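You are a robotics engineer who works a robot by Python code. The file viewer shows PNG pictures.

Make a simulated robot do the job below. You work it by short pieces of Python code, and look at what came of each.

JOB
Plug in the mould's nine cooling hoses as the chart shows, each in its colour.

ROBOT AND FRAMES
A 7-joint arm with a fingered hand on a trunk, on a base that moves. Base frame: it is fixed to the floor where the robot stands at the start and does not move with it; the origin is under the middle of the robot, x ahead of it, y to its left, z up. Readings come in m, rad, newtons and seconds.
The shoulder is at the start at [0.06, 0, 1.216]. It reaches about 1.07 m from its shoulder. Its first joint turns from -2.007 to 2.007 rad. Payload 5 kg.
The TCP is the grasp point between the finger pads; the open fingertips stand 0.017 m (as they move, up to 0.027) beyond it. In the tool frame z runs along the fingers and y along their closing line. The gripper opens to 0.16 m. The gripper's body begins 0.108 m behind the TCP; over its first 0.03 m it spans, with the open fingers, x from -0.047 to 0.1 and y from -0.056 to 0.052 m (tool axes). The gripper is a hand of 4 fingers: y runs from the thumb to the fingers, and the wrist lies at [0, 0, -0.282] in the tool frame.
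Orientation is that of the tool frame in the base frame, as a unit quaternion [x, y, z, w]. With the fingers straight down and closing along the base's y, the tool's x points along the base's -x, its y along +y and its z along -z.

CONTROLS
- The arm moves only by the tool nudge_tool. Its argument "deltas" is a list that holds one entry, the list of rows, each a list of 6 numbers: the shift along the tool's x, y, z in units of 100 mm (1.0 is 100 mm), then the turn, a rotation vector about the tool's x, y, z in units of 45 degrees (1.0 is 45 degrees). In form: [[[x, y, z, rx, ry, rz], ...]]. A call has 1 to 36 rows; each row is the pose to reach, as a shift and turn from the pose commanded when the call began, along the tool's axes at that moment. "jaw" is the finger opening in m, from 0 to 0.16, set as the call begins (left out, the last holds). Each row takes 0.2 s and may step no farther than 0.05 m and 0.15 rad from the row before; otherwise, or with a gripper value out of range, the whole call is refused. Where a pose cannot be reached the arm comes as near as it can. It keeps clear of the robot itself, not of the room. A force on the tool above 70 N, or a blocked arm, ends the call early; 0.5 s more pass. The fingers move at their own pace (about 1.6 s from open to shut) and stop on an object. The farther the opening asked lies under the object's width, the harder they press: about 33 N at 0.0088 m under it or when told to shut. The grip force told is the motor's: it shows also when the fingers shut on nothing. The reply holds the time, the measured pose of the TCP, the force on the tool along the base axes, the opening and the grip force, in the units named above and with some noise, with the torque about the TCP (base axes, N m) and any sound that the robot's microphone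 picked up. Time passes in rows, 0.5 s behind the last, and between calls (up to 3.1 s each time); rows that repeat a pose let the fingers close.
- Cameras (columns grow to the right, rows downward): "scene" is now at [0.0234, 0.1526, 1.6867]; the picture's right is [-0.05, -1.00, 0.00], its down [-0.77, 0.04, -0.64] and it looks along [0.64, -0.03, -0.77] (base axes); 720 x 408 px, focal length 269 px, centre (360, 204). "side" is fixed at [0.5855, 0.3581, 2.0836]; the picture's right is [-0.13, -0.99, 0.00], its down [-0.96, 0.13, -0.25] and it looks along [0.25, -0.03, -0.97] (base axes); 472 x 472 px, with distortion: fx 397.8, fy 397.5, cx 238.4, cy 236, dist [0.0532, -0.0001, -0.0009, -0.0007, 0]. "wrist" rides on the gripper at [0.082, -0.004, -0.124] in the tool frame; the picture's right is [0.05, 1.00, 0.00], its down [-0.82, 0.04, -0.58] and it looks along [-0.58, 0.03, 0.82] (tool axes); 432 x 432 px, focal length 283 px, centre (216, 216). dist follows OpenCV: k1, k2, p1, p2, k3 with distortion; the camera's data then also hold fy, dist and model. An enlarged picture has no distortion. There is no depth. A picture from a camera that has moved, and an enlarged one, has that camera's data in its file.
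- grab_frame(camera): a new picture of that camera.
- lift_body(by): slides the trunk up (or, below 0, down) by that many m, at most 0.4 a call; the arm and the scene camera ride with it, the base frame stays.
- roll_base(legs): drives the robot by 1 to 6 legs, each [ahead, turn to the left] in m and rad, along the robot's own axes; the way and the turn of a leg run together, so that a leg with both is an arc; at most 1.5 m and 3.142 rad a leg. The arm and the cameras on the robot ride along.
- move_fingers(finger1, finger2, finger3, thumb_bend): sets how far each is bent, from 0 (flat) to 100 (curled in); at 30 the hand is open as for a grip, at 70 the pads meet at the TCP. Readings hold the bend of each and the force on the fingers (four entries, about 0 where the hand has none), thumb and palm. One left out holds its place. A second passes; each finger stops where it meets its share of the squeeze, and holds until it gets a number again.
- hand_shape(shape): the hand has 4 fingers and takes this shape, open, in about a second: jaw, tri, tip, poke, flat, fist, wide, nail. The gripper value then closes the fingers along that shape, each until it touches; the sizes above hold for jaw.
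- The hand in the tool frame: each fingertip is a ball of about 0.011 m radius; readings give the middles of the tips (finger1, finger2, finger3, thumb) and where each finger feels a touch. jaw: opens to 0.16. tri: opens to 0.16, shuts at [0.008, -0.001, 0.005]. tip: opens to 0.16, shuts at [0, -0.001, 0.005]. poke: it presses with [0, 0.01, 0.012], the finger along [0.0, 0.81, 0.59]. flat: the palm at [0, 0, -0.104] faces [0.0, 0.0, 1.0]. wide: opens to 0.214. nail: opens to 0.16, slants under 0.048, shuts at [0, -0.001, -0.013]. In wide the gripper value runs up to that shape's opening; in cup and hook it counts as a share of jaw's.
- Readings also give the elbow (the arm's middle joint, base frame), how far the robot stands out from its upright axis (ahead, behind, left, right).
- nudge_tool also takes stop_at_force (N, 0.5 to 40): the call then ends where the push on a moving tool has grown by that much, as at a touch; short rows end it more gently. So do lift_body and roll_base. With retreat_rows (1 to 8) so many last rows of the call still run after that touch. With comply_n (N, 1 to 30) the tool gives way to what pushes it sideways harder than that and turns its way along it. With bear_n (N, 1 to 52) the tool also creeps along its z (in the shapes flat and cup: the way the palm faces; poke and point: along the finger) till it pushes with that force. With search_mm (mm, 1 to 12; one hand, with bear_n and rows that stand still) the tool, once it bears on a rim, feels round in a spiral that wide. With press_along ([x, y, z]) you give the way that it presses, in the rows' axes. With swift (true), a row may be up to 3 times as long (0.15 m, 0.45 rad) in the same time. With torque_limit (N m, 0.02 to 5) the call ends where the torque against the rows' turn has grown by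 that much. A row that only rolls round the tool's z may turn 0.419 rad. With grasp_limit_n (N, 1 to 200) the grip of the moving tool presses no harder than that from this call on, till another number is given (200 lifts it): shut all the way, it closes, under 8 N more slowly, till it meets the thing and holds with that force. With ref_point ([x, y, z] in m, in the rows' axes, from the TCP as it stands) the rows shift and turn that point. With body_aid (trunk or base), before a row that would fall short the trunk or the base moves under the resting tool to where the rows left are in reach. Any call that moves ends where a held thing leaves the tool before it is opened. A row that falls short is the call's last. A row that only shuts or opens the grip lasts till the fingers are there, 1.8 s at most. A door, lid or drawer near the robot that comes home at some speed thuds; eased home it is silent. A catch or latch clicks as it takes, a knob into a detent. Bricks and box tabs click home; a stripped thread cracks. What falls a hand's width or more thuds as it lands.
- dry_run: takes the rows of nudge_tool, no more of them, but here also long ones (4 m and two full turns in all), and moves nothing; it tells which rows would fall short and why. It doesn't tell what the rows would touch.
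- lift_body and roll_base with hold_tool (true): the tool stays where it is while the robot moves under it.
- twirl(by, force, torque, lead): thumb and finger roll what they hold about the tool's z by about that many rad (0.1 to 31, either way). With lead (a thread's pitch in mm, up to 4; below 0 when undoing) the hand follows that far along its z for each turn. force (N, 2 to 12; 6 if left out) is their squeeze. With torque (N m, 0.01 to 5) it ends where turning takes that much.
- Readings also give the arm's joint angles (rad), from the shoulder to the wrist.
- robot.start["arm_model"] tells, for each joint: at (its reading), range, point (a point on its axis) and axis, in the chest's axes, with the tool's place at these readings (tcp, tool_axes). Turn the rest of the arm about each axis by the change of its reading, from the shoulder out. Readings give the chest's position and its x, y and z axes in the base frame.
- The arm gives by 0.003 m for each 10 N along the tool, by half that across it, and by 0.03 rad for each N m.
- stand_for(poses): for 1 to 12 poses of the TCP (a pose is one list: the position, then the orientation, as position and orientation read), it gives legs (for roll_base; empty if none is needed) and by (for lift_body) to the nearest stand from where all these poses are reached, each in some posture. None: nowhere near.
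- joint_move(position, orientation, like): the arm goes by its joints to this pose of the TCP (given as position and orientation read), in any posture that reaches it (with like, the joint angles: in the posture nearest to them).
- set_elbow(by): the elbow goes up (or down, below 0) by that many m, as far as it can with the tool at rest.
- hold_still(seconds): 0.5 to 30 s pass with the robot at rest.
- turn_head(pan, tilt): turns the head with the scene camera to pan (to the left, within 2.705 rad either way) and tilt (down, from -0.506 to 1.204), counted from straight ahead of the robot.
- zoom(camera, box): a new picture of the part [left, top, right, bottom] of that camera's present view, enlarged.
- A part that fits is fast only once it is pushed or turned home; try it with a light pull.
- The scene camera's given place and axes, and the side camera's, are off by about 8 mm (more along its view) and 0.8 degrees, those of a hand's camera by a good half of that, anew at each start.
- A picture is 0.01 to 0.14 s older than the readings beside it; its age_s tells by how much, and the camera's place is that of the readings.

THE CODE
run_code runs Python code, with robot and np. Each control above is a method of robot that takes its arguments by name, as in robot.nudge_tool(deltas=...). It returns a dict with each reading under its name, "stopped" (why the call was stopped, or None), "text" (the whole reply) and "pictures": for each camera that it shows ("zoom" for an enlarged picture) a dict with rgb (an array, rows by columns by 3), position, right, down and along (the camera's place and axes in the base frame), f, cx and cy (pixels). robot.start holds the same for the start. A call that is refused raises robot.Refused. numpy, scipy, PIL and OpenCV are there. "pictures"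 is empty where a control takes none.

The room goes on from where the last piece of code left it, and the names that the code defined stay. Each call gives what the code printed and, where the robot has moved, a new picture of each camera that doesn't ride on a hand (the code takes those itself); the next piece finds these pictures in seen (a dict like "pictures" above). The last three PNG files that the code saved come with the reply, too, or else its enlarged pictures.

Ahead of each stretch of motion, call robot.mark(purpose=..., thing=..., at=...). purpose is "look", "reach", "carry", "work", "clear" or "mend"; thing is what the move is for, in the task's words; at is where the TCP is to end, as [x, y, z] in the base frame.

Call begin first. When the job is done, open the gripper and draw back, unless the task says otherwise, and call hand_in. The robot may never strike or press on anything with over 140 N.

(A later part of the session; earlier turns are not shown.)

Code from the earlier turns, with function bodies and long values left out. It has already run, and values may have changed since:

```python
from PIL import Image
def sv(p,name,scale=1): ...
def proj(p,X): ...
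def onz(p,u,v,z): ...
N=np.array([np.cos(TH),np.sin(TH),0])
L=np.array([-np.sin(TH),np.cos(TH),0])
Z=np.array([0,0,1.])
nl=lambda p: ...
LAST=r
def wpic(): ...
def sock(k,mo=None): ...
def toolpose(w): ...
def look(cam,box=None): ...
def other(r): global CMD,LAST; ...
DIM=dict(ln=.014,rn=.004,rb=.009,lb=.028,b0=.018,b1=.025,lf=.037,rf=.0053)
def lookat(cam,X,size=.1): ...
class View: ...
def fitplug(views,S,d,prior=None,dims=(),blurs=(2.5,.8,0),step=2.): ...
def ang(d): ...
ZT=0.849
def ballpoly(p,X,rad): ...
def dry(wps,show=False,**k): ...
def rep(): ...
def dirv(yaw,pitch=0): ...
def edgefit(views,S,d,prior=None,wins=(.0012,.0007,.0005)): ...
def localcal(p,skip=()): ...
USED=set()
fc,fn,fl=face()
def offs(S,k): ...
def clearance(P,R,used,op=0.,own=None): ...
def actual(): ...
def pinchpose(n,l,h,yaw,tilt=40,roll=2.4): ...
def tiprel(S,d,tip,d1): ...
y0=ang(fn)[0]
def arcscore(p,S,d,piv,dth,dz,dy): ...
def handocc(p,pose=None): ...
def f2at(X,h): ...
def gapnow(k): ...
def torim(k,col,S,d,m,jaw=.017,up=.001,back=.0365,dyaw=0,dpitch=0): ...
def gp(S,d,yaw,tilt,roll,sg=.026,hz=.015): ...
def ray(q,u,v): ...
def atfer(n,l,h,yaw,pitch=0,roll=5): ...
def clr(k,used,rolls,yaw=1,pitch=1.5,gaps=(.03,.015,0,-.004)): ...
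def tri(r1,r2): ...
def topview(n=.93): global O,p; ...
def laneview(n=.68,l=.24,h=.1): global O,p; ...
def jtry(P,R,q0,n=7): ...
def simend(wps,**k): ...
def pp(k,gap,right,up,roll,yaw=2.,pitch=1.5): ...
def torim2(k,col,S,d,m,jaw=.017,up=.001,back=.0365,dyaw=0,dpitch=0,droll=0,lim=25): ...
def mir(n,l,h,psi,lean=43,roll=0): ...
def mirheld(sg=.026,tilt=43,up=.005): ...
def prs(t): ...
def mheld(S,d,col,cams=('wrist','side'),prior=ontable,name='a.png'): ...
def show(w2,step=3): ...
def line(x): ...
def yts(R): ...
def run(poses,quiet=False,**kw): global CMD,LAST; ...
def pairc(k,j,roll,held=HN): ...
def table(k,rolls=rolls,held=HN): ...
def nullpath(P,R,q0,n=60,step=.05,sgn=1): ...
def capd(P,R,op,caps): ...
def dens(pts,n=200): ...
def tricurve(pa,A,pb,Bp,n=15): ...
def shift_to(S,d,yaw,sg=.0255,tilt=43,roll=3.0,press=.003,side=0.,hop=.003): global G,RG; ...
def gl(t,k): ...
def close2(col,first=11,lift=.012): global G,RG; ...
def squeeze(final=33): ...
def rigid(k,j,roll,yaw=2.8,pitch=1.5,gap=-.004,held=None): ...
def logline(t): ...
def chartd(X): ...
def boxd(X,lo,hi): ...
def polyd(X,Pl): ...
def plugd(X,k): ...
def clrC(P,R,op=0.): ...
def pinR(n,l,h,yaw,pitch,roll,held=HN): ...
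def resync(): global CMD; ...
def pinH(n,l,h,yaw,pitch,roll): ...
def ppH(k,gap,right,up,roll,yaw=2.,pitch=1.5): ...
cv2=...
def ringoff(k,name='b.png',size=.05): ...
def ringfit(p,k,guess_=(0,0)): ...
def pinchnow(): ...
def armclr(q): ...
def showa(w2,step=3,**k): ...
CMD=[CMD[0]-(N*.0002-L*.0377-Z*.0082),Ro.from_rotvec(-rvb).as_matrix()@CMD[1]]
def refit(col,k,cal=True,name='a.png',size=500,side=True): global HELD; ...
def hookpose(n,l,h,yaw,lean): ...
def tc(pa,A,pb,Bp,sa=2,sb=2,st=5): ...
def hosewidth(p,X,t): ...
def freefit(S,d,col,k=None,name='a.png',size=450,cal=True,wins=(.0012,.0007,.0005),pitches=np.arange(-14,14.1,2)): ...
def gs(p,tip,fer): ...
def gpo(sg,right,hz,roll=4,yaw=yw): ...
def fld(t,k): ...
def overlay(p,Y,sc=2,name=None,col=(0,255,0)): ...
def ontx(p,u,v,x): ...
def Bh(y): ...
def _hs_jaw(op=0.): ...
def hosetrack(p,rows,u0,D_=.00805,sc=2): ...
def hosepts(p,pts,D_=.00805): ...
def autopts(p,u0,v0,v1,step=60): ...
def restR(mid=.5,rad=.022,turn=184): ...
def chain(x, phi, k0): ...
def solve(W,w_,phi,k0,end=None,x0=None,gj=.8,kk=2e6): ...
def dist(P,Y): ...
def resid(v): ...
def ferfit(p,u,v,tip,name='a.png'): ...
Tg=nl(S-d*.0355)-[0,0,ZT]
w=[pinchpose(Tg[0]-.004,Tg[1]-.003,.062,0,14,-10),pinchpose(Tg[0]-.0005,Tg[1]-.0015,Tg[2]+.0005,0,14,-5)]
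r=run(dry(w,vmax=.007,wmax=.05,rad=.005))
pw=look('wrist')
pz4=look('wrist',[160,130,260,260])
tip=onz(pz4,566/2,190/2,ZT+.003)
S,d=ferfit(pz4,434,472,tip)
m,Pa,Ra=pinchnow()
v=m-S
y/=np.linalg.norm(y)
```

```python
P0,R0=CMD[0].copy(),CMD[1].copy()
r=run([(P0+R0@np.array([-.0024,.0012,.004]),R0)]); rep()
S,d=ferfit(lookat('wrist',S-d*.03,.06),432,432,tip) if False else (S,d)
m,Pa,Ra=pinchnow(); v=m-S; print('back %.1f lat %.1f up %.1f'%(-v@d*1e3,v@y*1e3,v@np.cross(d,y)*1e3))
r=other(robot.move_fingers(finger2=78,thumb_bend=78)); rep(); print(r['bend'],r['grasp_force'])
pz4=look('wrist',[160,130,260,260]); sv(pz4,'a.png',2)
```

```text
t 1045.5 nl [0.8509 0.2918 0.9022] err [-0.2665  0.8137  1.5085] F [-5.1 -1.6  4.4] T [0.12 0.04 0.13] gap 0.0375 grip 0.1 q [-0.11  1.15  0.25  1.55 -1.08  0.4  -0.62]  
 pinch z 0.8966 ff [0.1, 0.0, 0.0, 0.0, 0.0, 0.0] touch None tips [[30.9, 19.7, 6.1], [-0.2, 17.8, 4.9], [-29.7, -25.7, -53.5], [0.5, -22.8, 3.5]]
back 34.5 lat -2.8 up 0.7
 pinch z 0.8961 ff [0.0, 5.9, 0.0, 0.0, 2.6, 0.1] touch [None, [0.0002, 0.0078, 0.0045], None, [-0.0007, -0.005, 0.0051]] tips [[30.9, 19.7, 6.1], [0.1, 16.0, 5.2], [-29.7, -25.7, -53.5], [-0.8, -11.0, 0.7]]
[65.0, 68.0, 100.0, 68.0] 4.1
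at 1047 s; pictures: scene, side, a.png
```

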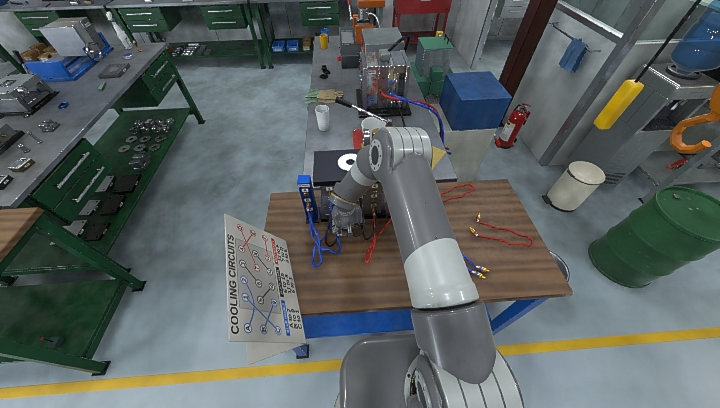

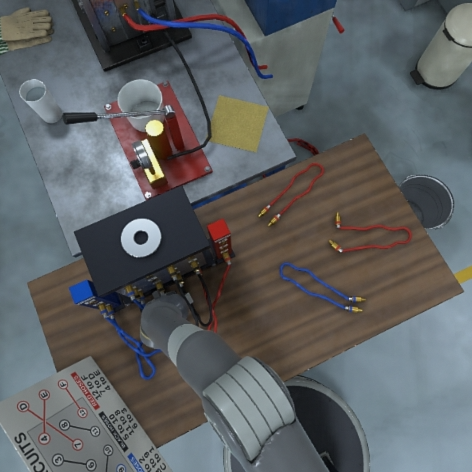

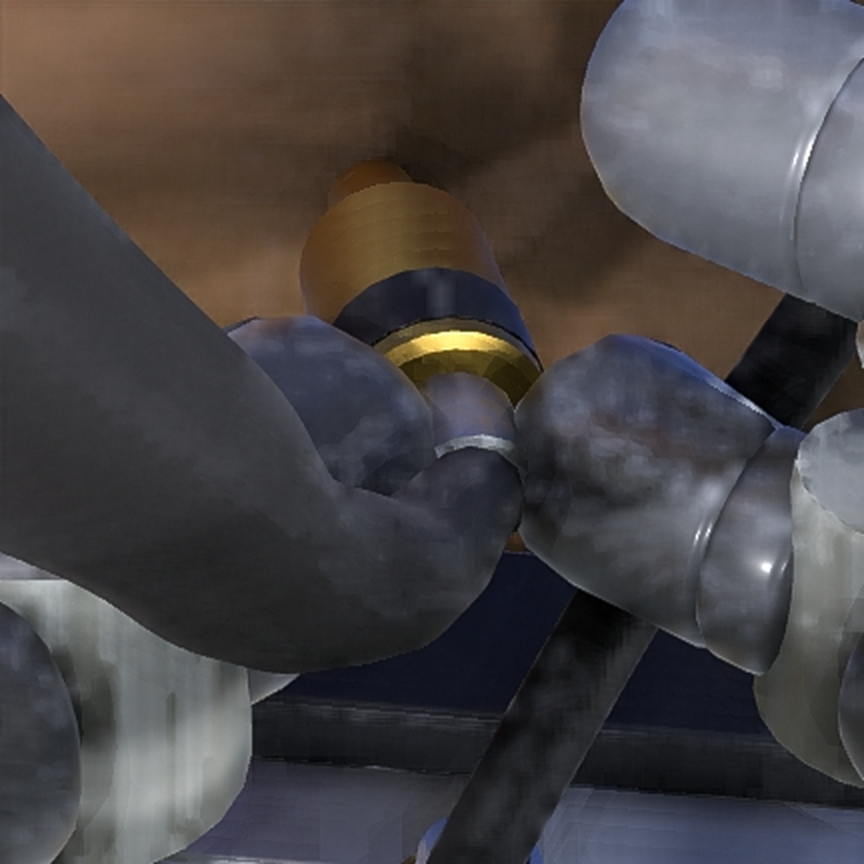

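```python
tip=onz(pz4,374/2,197/2,ZT+.004);print(nl(tip)-[0,0,ZT])
P,R=actual()
def wfit(S,d,col='k',name='a.png',prior=None,size=500,cal=False):
    P,R=toolpose(wpic());sh=localcal(look('wrist',[20,20,412,412])) if cal else np.zeros(3)
    pw=lookat('wrist',S-d*.02,.048);pw['position']=pw['position']+sh;v=View(pw,col,S,d,occ=handocc(pw,(P+sh,R)),marg=.008)
    S1,d1,D,f=fitplug([v],S,d,prior=prior or (lambda S,d:0.))
    S2,d2=edgefit([v],S1,d1,wins=(.0008,.0005))
    Image.fromarray(np.hstack([v.show(S1,d1,size=size),v.show(S2,d2,size=size)])).save(name)
    T=np.array(LAST['fingertips']);m=P+sh+R@(T[1]*.56+T[3]*.44)
    for S_,d_ in ((S1,d1),(S2,d2)):
        y=R[:,1]-d_*(R[:,1]@d_);y/=np.linalg.norm(y);v_=m-S_;dt=R.T@d_
        print('S',(nl(S_)-[0,0,ZT]).round(4),ang(d_),'back %.1f lat %.1f up %.1f | t %.1f yaw %.1f'%(-v_@d_*1e3,v_@y*1e3,v_@np.cross(d_,y)*1e3,np.degrees(np.arctan2(dt[2],-dt[0])),np.degrees(np.arcsin(dt[1]))))
    return S2,d2
o,dv=ray(pz4,472/2,490/2);b=(tip-o)@dv;c=np.sqrt(.0515**2-np.sum((o+dv*b-tip)**2));Fe=o+dv*(b-c);d=(tip-Fe)/.0515;S=Fe+d*.037
S,d=wfit(S,d)
r=other(robot.hold_still(seconds=.5)); rep(); print(r['bend'],r['grasp_force'])
```

```text
[0.8607 0.2851 0.004 ]
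S [0.8679 0.2944 0.0264] (0.2, -48.4) back 28.1 lat 1.3 up 2.2 | t 62.8 yaw 0.0
S [0.8721 0.2953 0.0244] (2.7, -45.0) back 32.3 lat 1.4 up 2.3 | t 59.4 yaw 1.7
 pinch z 0.8961 ff [0.1, 6.8, 0.0, 0.0, 3.1, 0.1] touch [None, [-0.0002, 0.009, 0.0043], None, [0.0004, -0.0053, 0.005]] tips [[30.9, 19.7, 6.1], [-0.1, 17.0, 5.5], [-29.7, -25.7, -53.5], [0.1, -9.7, 0.2]]
[65.0, 67.0, 100.0, 68.0] 4.9
at 1047 s; pictures: scene, side, a.png
```

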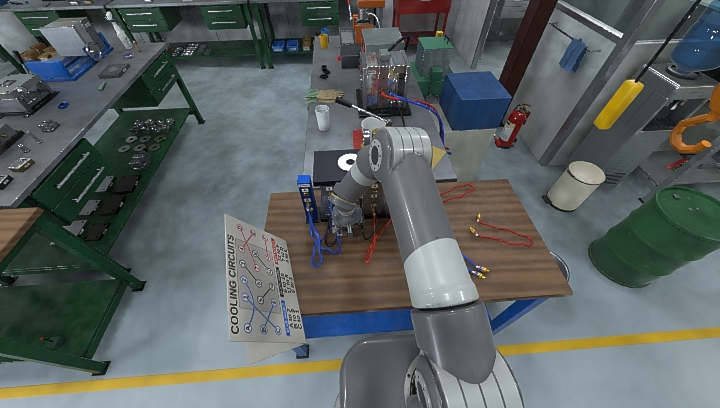

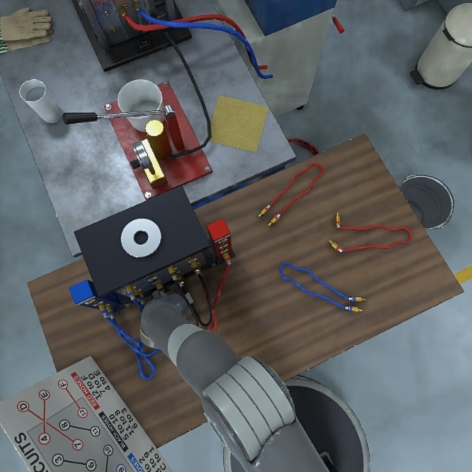

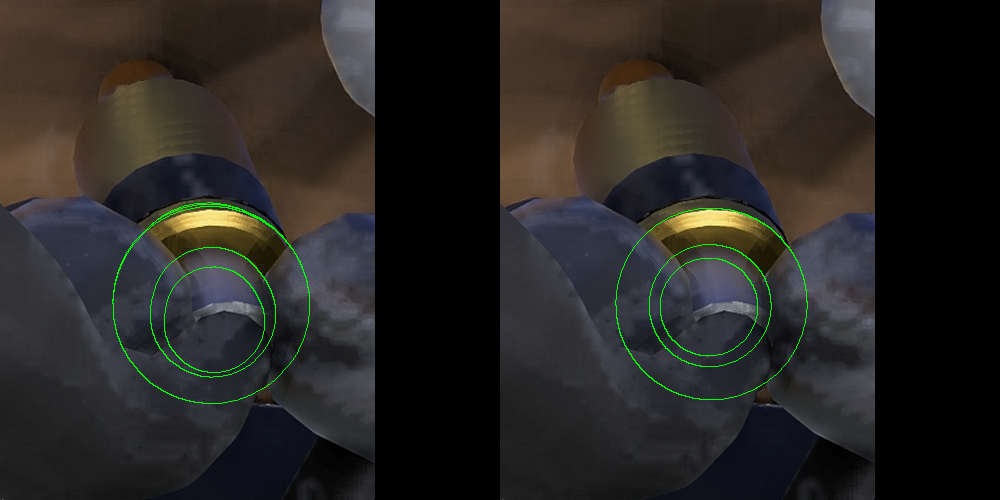

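```python
S,d=ferfit(pz4,476,492,tip)
def relp(S,d):
    m,Pa,Ra=pinchnow();y=Ra[:,1]-d*(Ra[:,1]@d);y/=np.linalg.norm(y);v=m-S;dt=Ra.T@d
    print('back %.1f lat %.1f up %.1f | t %.1f yaw %.1f'%(-v@d*1e3,v@y*1e3,v@np.cross(d,y)*1e3,np.degrees(np.arctan2(dt[2],-dt[0])),np.degrees(np.arcsin(dt[1]))))
relp(S,d)
```

```text
fer end [0.8491 0.2962 0.0529] tool [ 0.7  4.8 -1.5] dir tool [ 0.03 -0.2   0.98] (-43.8, -71.8)
fer end [0.852  0.2966 0.0502] tool [-1.4  5.2  1.9] dir tool [ 0.05 -0.24  0.97] (-51.7, -71.1)
back 35.7 lat 0.4 up -1.3 | t 92.9 yaw -13.7
at 1047 s; pictures: a.png
```

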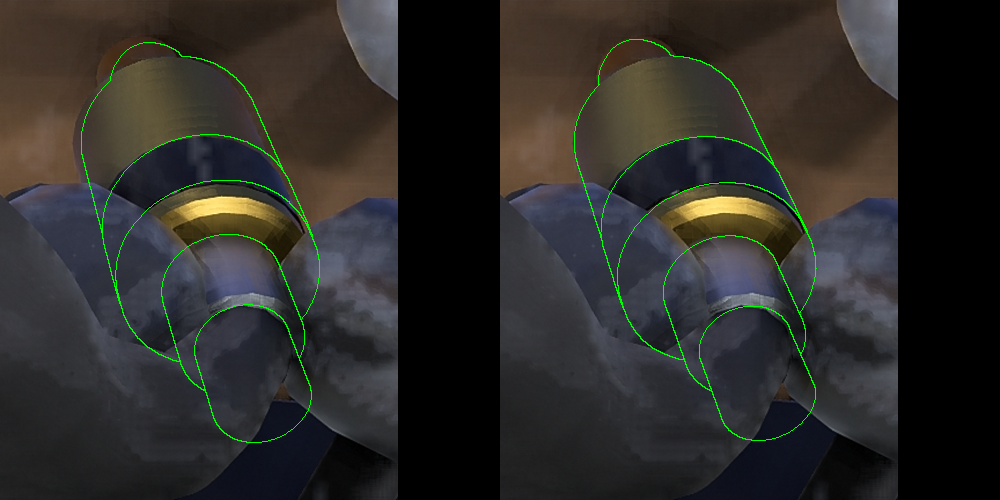

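```python
m,Pa,Ra=pinchnow();print(nl(m)-[0,0,ZT])
P0,R0=CMD[0].copy(),CMD[1].copy()
robot.mark(purpose='carry',thing='black hose 6-3, second plug to port 6',at=(sock('6')-fn*.05).tolist())
ps=[(P0+N*a+L*b+Z*c,R0) for a,b,c in [(-.003,0,-.0018),(-.011,-.001,-.004),(-.022,-.002,-.0075),(-.034,-.003,-.012),(-.046,-.004,-.0165)]]
r=run(ps); rep(); print(r['bend'],r['grasp_force'])
m,Pa,Ra=pinchnow();print(nl(m)-[0,0,ZT])
pw=look('wrist'); sv(pw,'c.png',2)
pz4=look('wrist',[160,130,260,260]); sv(pz4,'a.png',2)
```

```text
[0.851  0.2967 0.0486]
t 1048.6 nl [0.8069 0.2876 0.8847] err [1.6819 0.6212 0.5085] F [ 1.1 -1.2  3.1] T [ 0.12 -0.01 -0.03] gap 0.0277 grip 5.7 q [-0.23  1.11  0.1   1.69 -1.12  0.22 -0.37]  
 pinch z 0.8795 ff [0.0, 6.6, 0.1, 0.0, 5.3, 0.0] touch [None, [-0.0028, 0.011, 0.005], None, [-0.0039, -0.0037, 0.002]] tips [[30.9, 19.7, 6.1], [-0.5, 17.6, 4.9], [-29.7, -25.7, -53.5], [0.1, -8.0, -1.6]]
[65.0, 67.0, 100.0, 68.0] 5.7
[0.8081 0.2938 0.0334]
at 1049 s; pictures: scene, side, c.png, a.png
```

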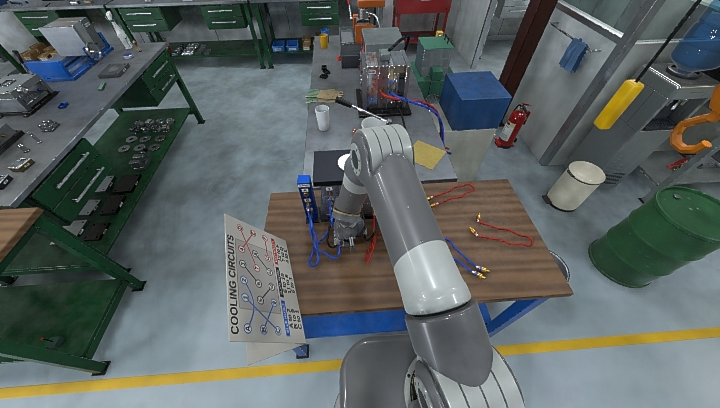

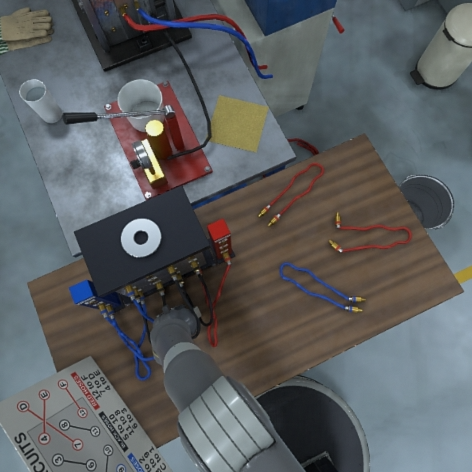

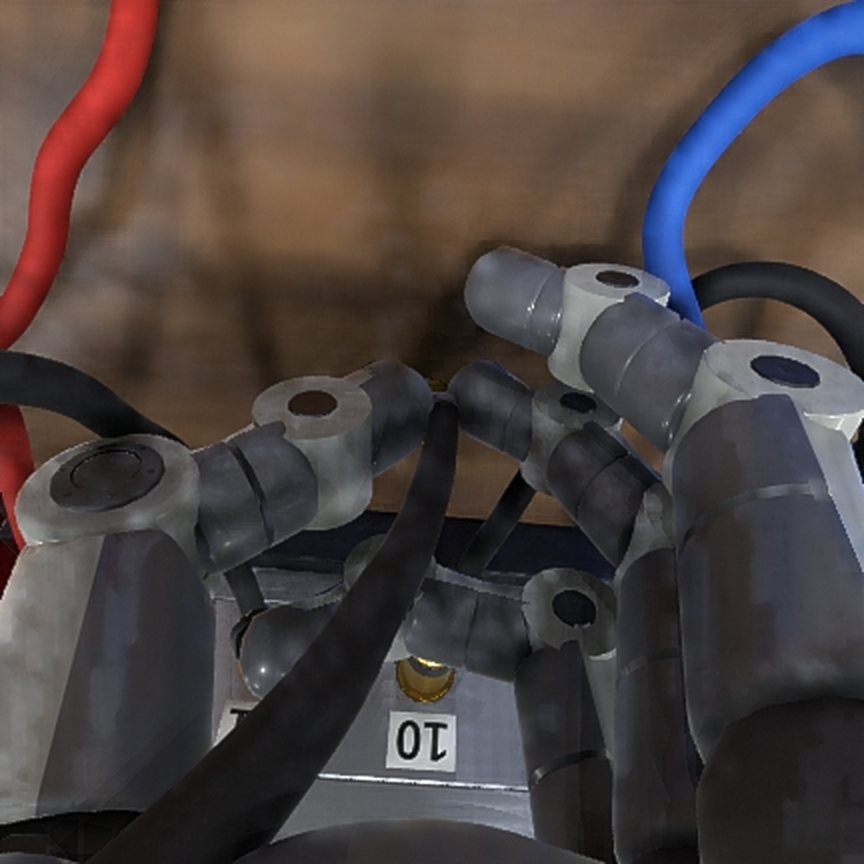

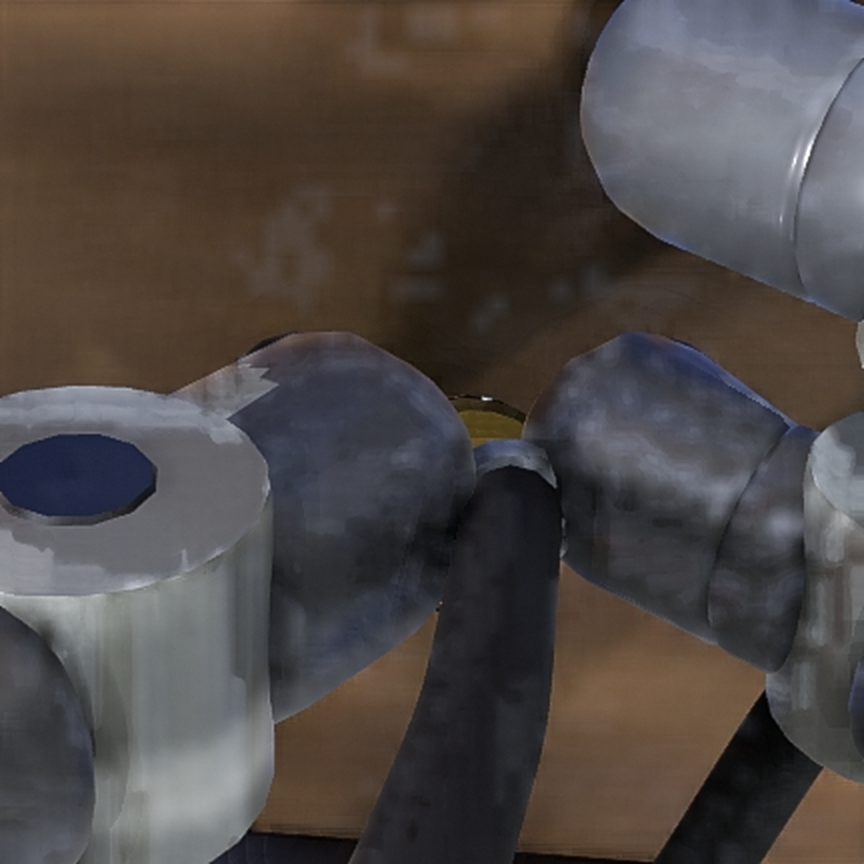

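```python
w=[pinchpose(.797,.288,.085,3,18,-3),pinchpose(.795,.289,.135,7,38,2),pinchpose(.825,.291,.135,9,53,6)]
r=run(dry(w,vmax=.022,wmax=.1,rad=.025,show=True),grasp_limit_n=30); rep(); print(r['bend'],r['grasp_force'])
m,Pa,Ra=pinchnow();print(nl(m)-[0,0,ZT])
pw=look('wrist'); sv(pw,'c.png',2)
pz4=look('wrist',[160,130,260,260]); sv(pz4,'a.png',2)
ps=lookat('side',m+fn*.02,.14); sv(ps,'b.png',1.5)
```

```text
10 rows
[[-0.24  1.08  0.09  1.73 -1.12  0.21 -0.36  0.  ]
 [-0.63  0.98 -0.38  1.94 -0.87 -0.28 -0.16  0.  ]
 [-0.88  1.07 -0.64  2.13 -0.21 -0.81 -0.34  0.  ]
 [-0.85  1.2  -0.61  2.13  0.18 -1.19 -0.38  0.  ]]
t 1051.3 nl [0.8211 0.2907 0.9868] err [ 0.1597 -0.0649 -0.2964] F [ 0.5 -1.1  0.1] T [0.   0.   0.05] gap 0.0275 grip 6.8 q [-0.83  1.19 -0.59  2.13  0.18 -1.2  -0.4 ]  {'heard': 'pop'}
 pinch z 0.9838 ff [0.0, 7.3, 0.0, 0.2, 5.3, 0.1] touch [None, [-0.0029, 0.0119, 0.006], None, [-0.0029, -0.0036, 0.0018]] tips [[30.9, 19.7, 6.1], [0.0, 18.7, 5.2], [-29.7, -25.7, -53.5], [0.1, -8.0, -1.6]]
[65.0, 67.0, 100.0, 68.0] 6.8
[0.8218 0.2982 0.1375]
at 1052 s; pictures: scene, side, c.png, a.png, b.png
```

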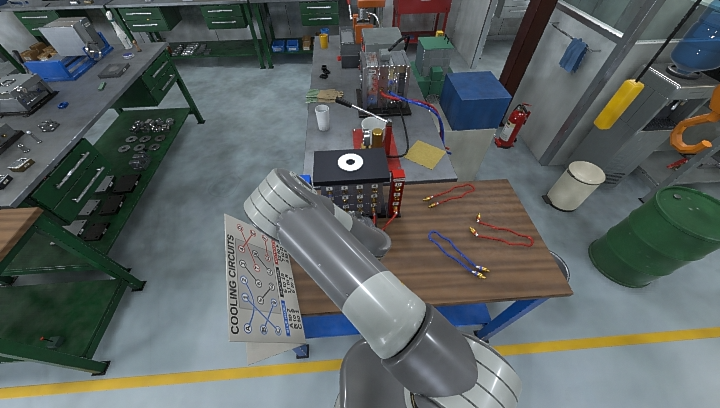

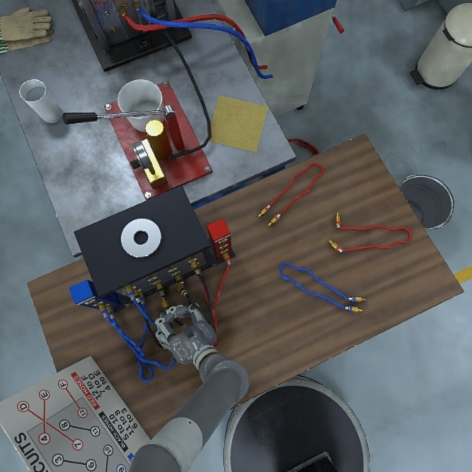

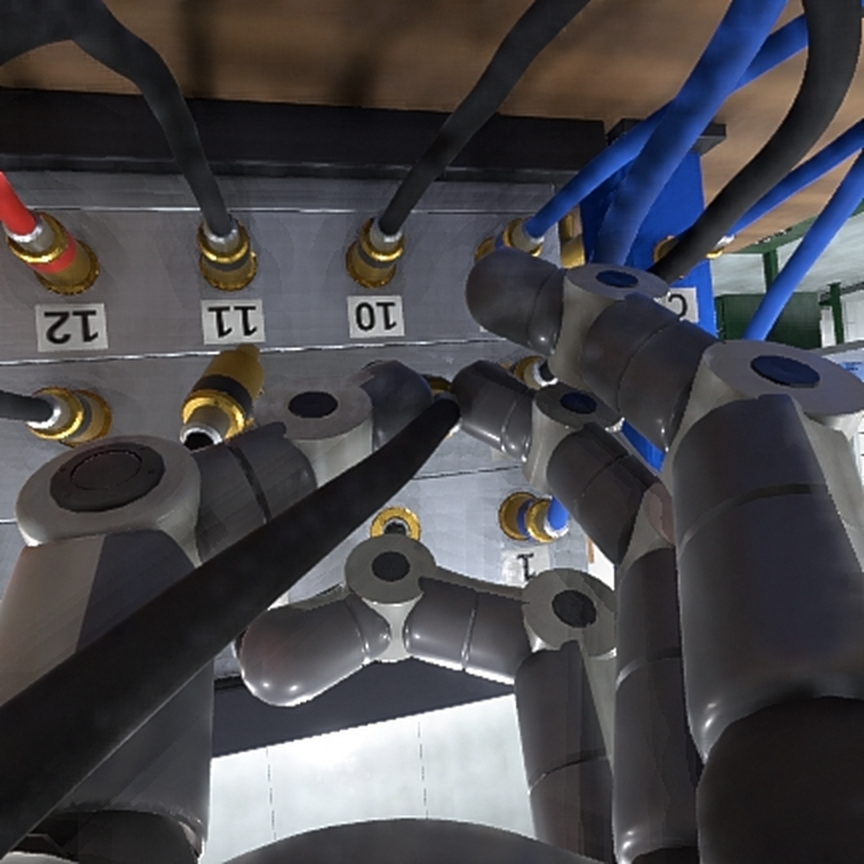

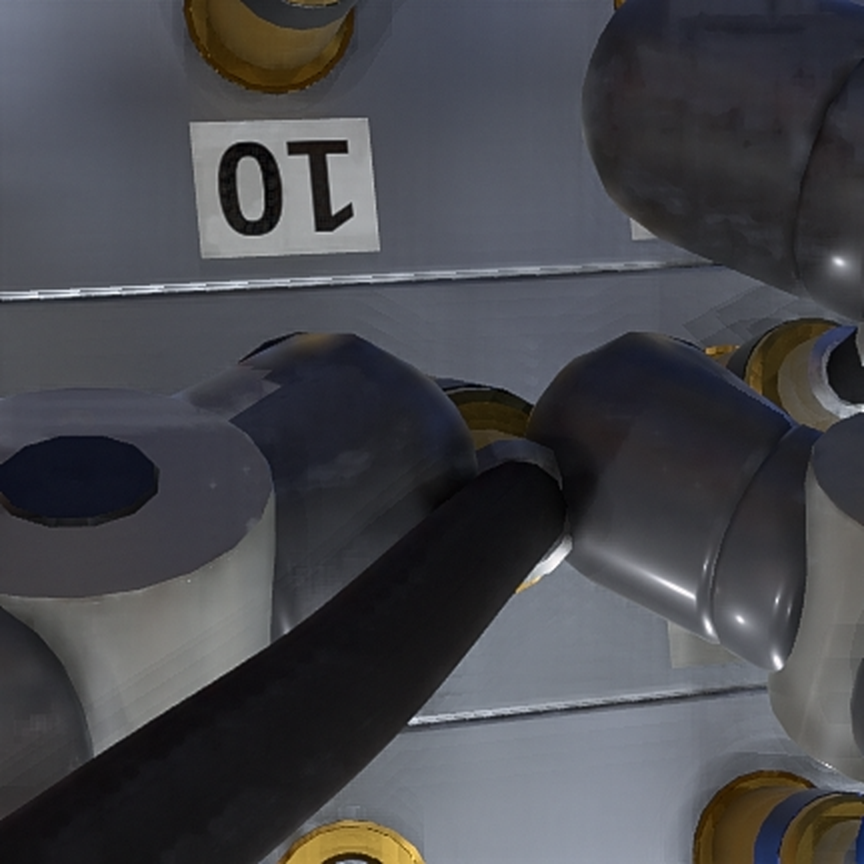

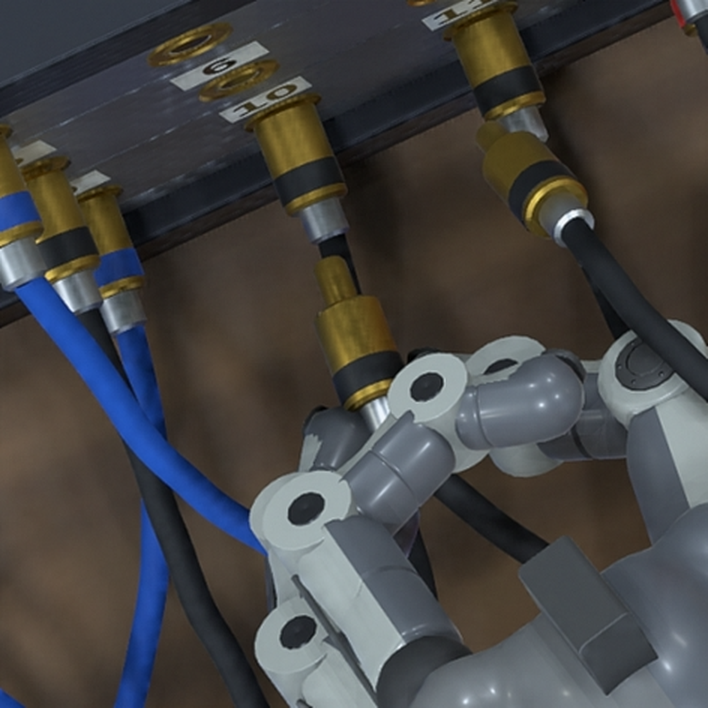

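```python
P,R=actual()
tp=onz(ps,331/1.5,260/1.5,ZT+.131);fe=m-fn*.001;d=(tp-fe)/np.linalg.norm(tp-fe);S=tp-d*.014
print(np.linalg.norm(tp-fe))
def occJ(p,pose=None):
    P,R=pose or toolpose(wpic());T=np.array(LAST['fingertips']);out=[]
    def cap(a,ra,b,rb):
        A,B_=P+R@np.array(a),P+R@np.array(b)
        if min((A-p['position'])@p['along'],(B_-p['position'])@p['along'])>.03: out.append(cv2.convexHull(np.vstack([ballpoly(p,A,ra),ballpoly(p,B_,rb)]).astype(np.float32))[:,0])
    for i,sgn,r0,r1 in [(1,1,.0105,.012),(3,-1,.0128,.014),(0,1,.011,.012)]:
        t=T[i];k=t+np.array([0,sgn*.02,-.017]);cap(t,r0,k,r1)
    if p['cam']!='wrist':
        cap(T[2],.012,(-.03,-.002,-.04),.014);cap((-.04,-.002,-.04),.013,(-.03,.035,-.052),.014)
    return out
def fit2(S,d,k=None,name='a.png',size=500,cal=True,wins=(.0012,.0007,.0005),col='k',hose=None):
    P,R=toolpose(wpic());sh=localcal(look('wrist',[20,20,412,412])) if cal else np.zeros(3)
    pw=lookat('wrist',S-d*.028,.04);pw['position']=pw['position']+sh;ps=lookat('side',S-d*.012,.08)
    oc=occJ(pw,(P+sh,R))
    if hose is not None:
        a=S-d*.038;oc.append(cv2.convexHull(np.vstack([ballpoly(pw,a,.0043),ballpoly(pw,a+R@np.array(hose),.0043)]).astype(np.float32))[:,0])
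    vs=[View(pw,col,S,d,occ=oc,marg=.008),View(ps,col,S,d,occ=occJ(ps,(P,R)),marg=.012)]
    S,d=edgefit(vs,S,d,wins=wins)
    Image.fromarray(np.hstack([v.show(S,d,size=size) for v in vs])).save(name)
    print('S',(nl(S)-[0,0,ZT]).round(4),'dir',ang(d),'' if k is None else offs(S+d*.014,k));relp(S-sh,d);return S,d
S,d=fit2(S,d,'6',hose=(.002,-.015,-.02),wins=(.002,.0012,.0007,.0005))
```

```text
0.04737780873024758
no sockets
S [0.8545 0.2965 0.1304] dir (-1.9, -10.2) [-55.3  -3.4   3. ]
back 33.5 lat 0.8 up 1.1 | t 62.4 yaw -15.2
at 1052 s; pictures: a.png
```

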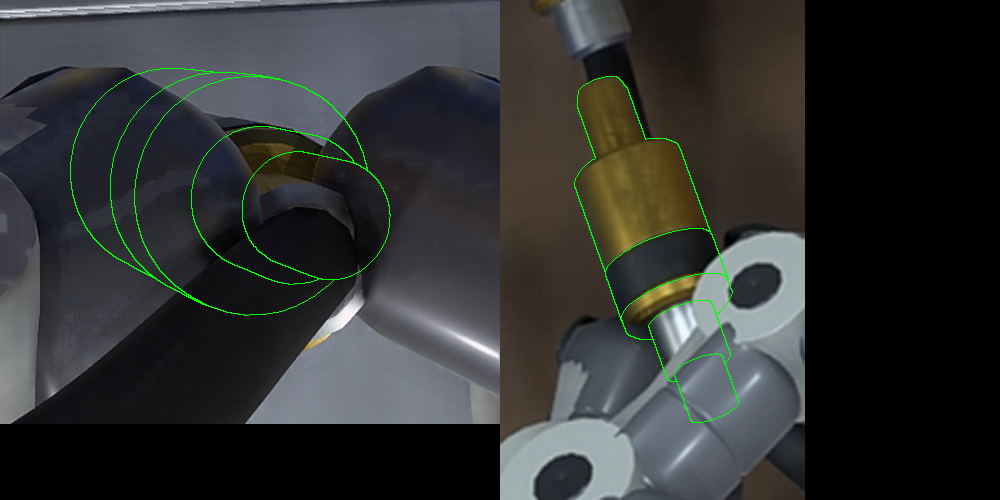

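```python
psz=lookat('side',S-d*.012,.08)
Fe,e=tri(ray(pz4,497/2,515/2),ray(psz,*np.array(proj(psz,S-d*.037)).ravel()));print(nl(Fe)-[0,0,ZT],e)
o,dv=ray(psz,*np.array(proj(psz,S+d*.014)).ravel())
pwz=lookat('wrist',Fe,.03);ims=[]
for pitch in (-10,-5,0,5):
    tp=o+dv*((Fe[2]+.051*np.sin(np.radians(pitch))-o[2])/dv[2]);dd=(tp-Fe)/np.linalg.norm(tp-Fe);SS=Fe+dd*.037;print(pitch,np.linalg.norm(tp-Fe),ang(dd))
    ims.append(np.vstack([cv2.resize(View(p_,'k',SS,dd,occ=(),marg=mg).show(SS,dd,size=400),(400,400)) for p_,mg in ((pwz,.006),(psz,.012))]))
Image.fromarray(np.hstack(ims)).save('a.png')
Image.fromarray(np.clip(pwz['rgb'].astype(float)*2.2,0,255).astype(np.uint8)).resize((864,864),Image.LANCZOS).save('b.png')
```

```text
[0.8177 0.2967 0.1411] 0.0009227799683570744
-10 0.05062667192758555 (-1.4, -10.1)
-5 0.049283476367959524 (-2.1, -5.2)
0 0.04832046165837675 (-2.8, 0.0)
5 0.0477730520332088 (-3.5, 5.3)
at 1052 s; pictures: a.png, b.png
```

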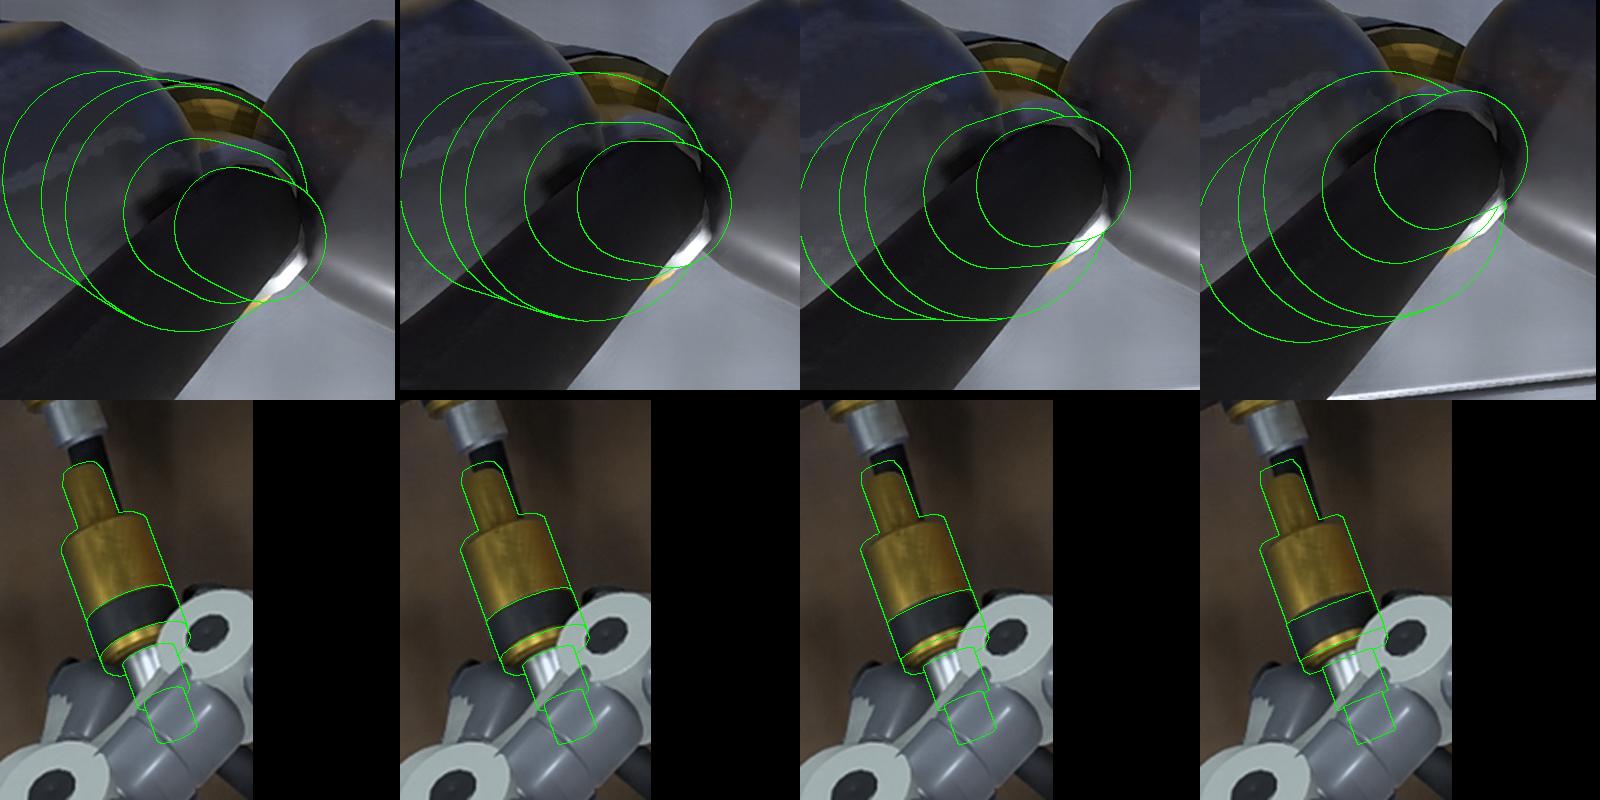

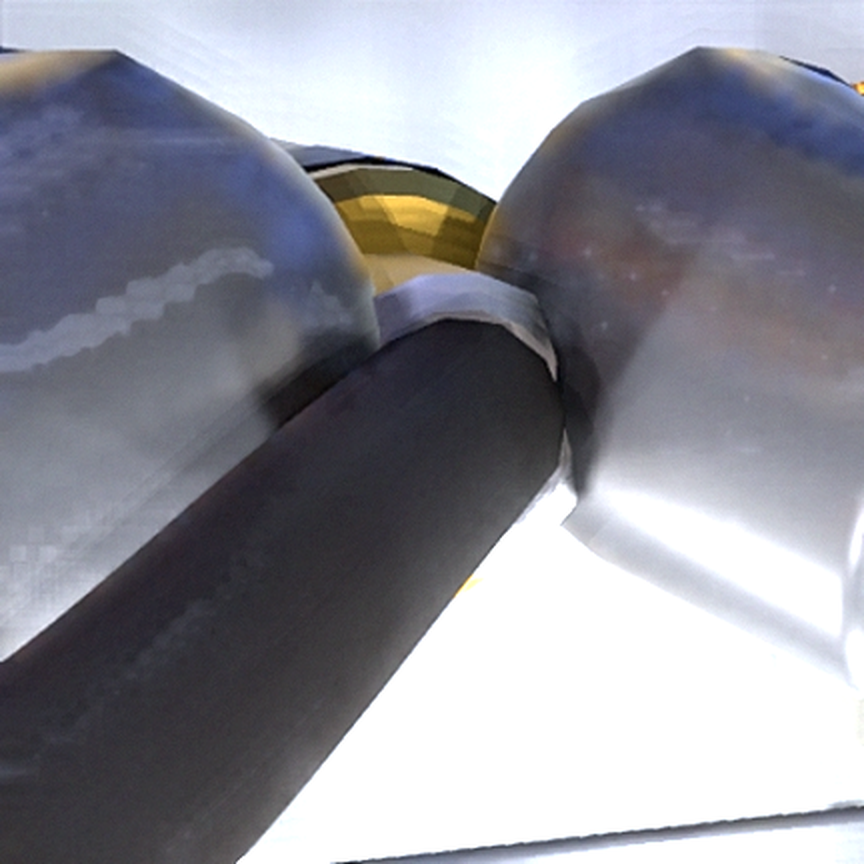

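```python
tp=o+dv*((Fe[2]+.051*np.sin(np.radians(-10))-o[2])/dv[2]);d=(tp-Fe)/np.linalg.norm(tp-Fe);S=Fe+d*.037-Z*.0007
S,d=fit2(S,d,'6',hose=(.002,-.015,-.02),wins=(.0006,.0004),cal=False,name='b.png')
P,R=actual();HELD=(R.T@(S-P),R.T@d)
P1,R1=tiprel(S,d,sock('6')-fn*.012,dirv(y0+1,0.5))
print(yts(R1),[(round(a*1e3,1),b) for a,b in clearance(P1+fn*.026,R1,USED-{'3'},op=.004)[:5]])
USED.discard('3')
r=run(dry([(P1,R1)],vmax=.014,wmax=.06,show=True)); rep()
P,R=actual();S,d=fit2(P+R@HELD[0],R@HELD[1],'6',hose=(.002,-.015,-.02),wins=(.001,.0006,.0004),cal=False)
pw=look('wrist'); sv(pw,'c.png',2)
```

```text
S [0.854  0.296  0.1339] dir (-1.6, -10.2) [-55.8  -3.9   6.5]
back 32.4 lat 1.2 up -2.3 | t 62.4 yaw -14.9
(np.float64(12.3), np.float64(63.6), np.float64(4.1)) [(np.float64(7.7), 'f3-face'), (np.float64(15.6), 'f1-10'), (np.float64(23.0), 'f2-5'), (np.float64(24.2), 'f3-1'), (np.float64(30.7), 'th-8')]
4 rows
[[-0.83  1.22 -0.59  2.1   0.23 -1.23 -0.42  0.  ]
 [-0.79  1.34 -0.56  1.98  0.4  -1.38 -0.45  0.  ]]
t 1052.9 nl [0.8644 0.2936 0.9719] err [-0.1239  1.0879  0.0813] F [-0.2 -0.2 -1.2] T [ 0.05  0.03 -0.01] gap 0.0275 grip 6.5 q [-0.78  1.35 -0.57  1.98  0.4  -1.39 -0.45]  
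 pinch z 0.9695 ff [0.0, 7.2, 0.0, 0.0, 5.4, 0.1] touch [None, [-0.0033, 0.0123, 0.0063], None, [-0.0036, -0.0031, 0.0022]] tips [[30.9, 19.7, 6.1], [0.0, 18.7, 5.2], [-29.7, -25.7, -53.5], [0.1, -8.0, -1.6]]
S [0.8984 0.3    0.1245] dir (0.2, 0.2) [-11.2   0.8  -0.4]
back 32.7 lat 1.3 up -2.1 | t 62.4 yaw -15.4
at 1053 s; pictures: scene, side, b.png, a.png, c.png
```

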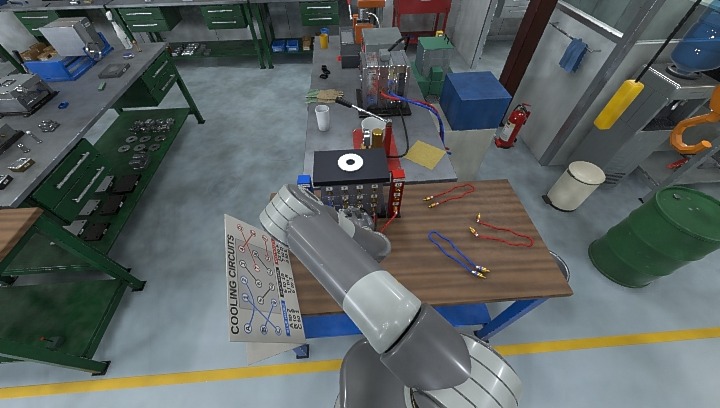

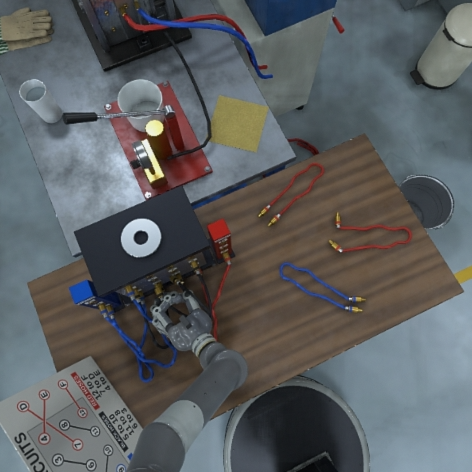

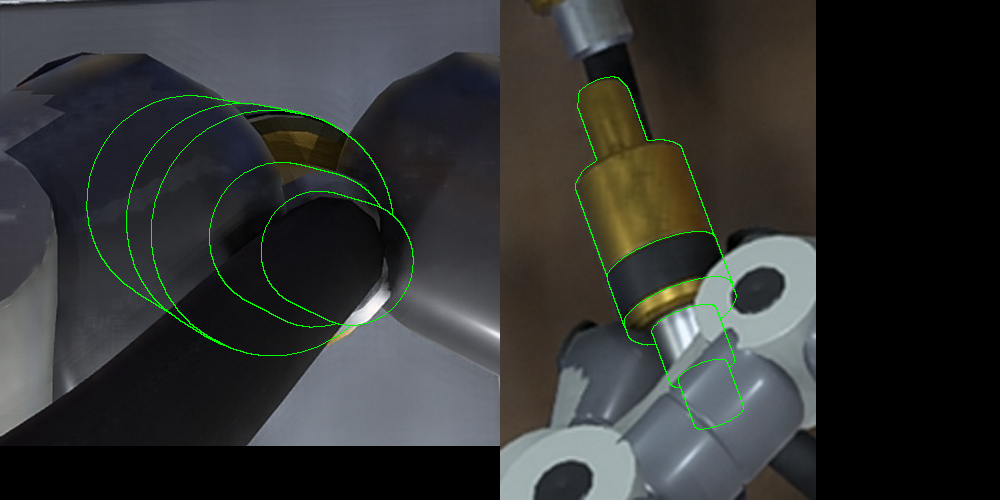

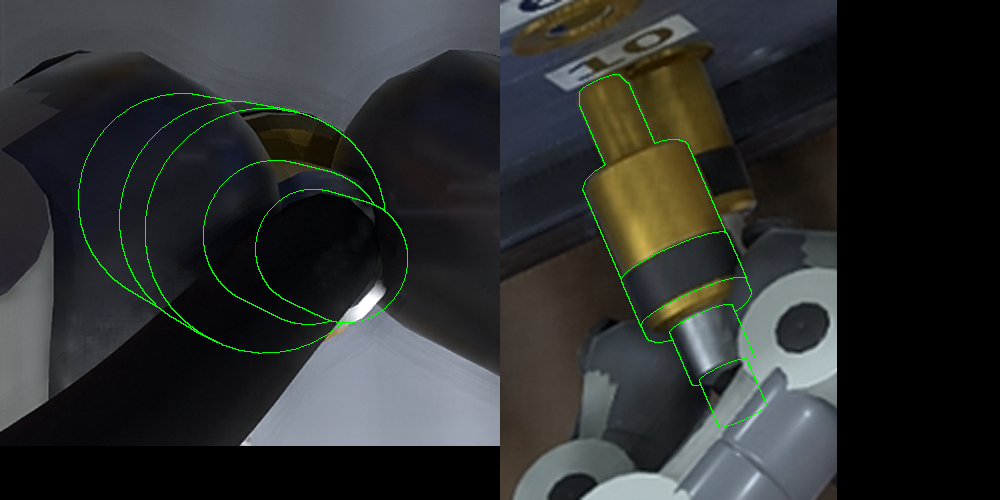

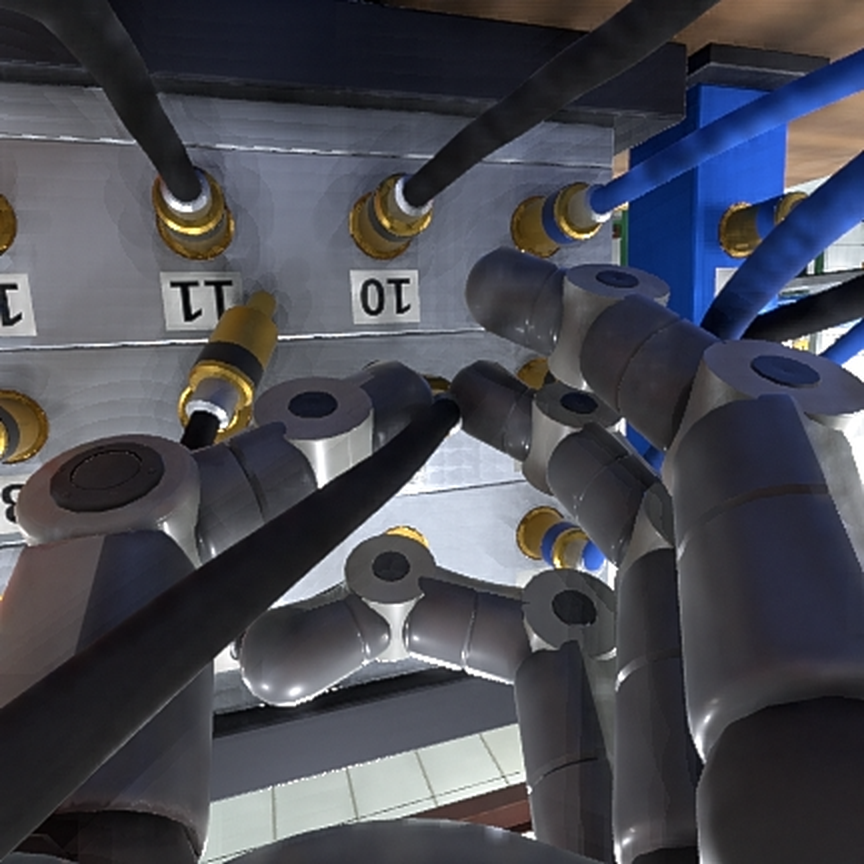

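```python
ims=[]
for k,col in (('10','k'),('11','k'),('1','b')):
    S0=sock(k);pk=lookat('wrist',S0-fn*.02,.05);v=View(pk,col,S0,fn,occ=(),marg=.008)
    S1,d1=edgefit([v],S0,fn,prior=lambda S,d:np.array([(S-S0)@fn/.0003,(d@fl)/.01,d[2]/.01]),wins=(.002,.001,.0006));print(k,offs(S1,k),offs(S1-d1*.03,k),ang(d1));ims.append(cv2.resize(v.show(S1,d1,size=400),(400,400)))
Image.fromarray(np.hstack(ims)).save('a.png')
```

```text
10 [-0.2 -1.3  2.2] [-30.1   0.3   0.4] (-3.4, 3.4)
11 [ 0.  -1.2 -0.7] [-30.   -0.4   0.1] (-1.9, -1.6)
1 [0.1 1.1 0.7] [-29.9   0.7  -0.4] (0.5, 2.2)
at 1053 s; pictures: a.png
```

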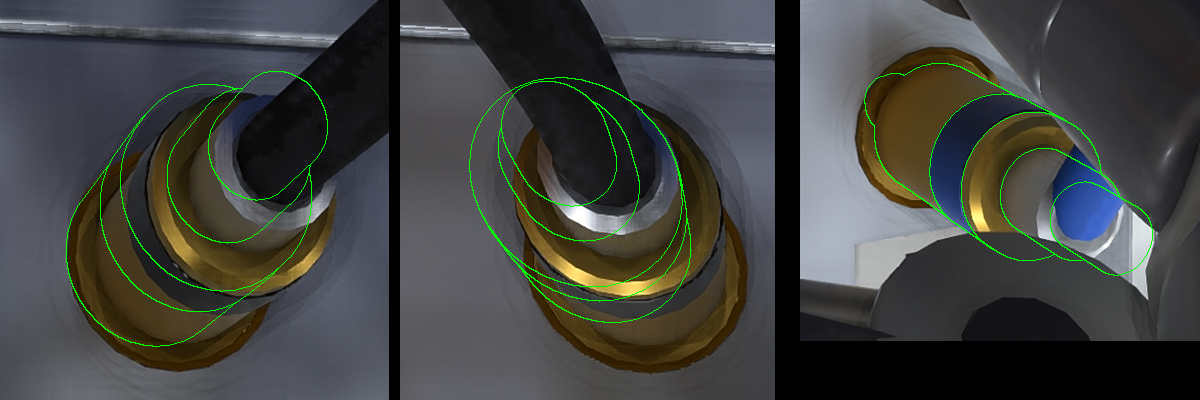

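```python
def plugcal(k,col,cam='wrist',size=.05):
    S0=sock(k);pk=lookat(cam,S0-fn*.02,size);v=View(pk,col,S0,fn,occ=(),marg=.01)
    best=min((v.cost(S0+fl*a+Z*b,fn,dict(DIM,ln=.0021),.8),a,b) for a in np.arange(-.004,.0041,.0005) for b in (np.arange(-.004,.0041,.0005) if cam=='wrist' else [0]))
    S1=S0+fl*best[1]+Z*best[2]
    S1,d1=edgefit([v],S1,fn,prior=lambda S,d:np.array([(S-S0)@fn/.0002,(d@fl)/.003,d[2]/.003]+([] if cam=='wrist' else [(S-S0)[2]/.0001])),wins=(.0007,.0005));print(cam,k,np.round(np.array(best[1:])*1e3,1),offs(S1-d1*.025,k),ang(d1))
    return S1-d1*.025+fn*.025-S0,cv2.resize(v.show(S1,d1,size=400),(400,400))
o=[plugcal(k,c) for k,c in (('10','k'),('11','k'),('1','b'),('9','b'))]
Image.fromarray(np.hstack([x[1] for x in o])).save('a.png')
o2=[plugcal(k,c,'side',.08) for k,c in (('1','b'),('8','k'))]
Image.fromarray(np.hstack([x[1] for x in o2])).save('b.png')
ps=lookat('side',sock('6')-fn*.01,.07); overlay(ps,[nl(sock(k))-[0,0,ZT] for k in ('6','2')]+[nl(sock('6')-fn*a)-[0,0,ZT] for a in (.011,.025,.04,.053)],name='c.png')
```

```text
wrist 10 [2.5 1.5] [-25.    2.5   1.3] (-0.9, 0.3)
wrist 11 [3. 2.] [-25.3   3.    1.7] (-1.8, -0.0)
wrist 1 [ 0.5 -1. ] [-25.    0.7  -0.4] (-0.3, 0.1)
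wrist 9 [2.5 1.5] [-24.9   2.2   1.6] (-0.6, 0.1)
side 1 [-1.  0.] [-25.3  -0.9  -0. ] (-0.1, 0.0)
side 8 [0. 0.] [-25.1   0.1  -0. ] (-0.3, 0.0)
at 1053 s; pictures: a.png, b.png, c.png
```

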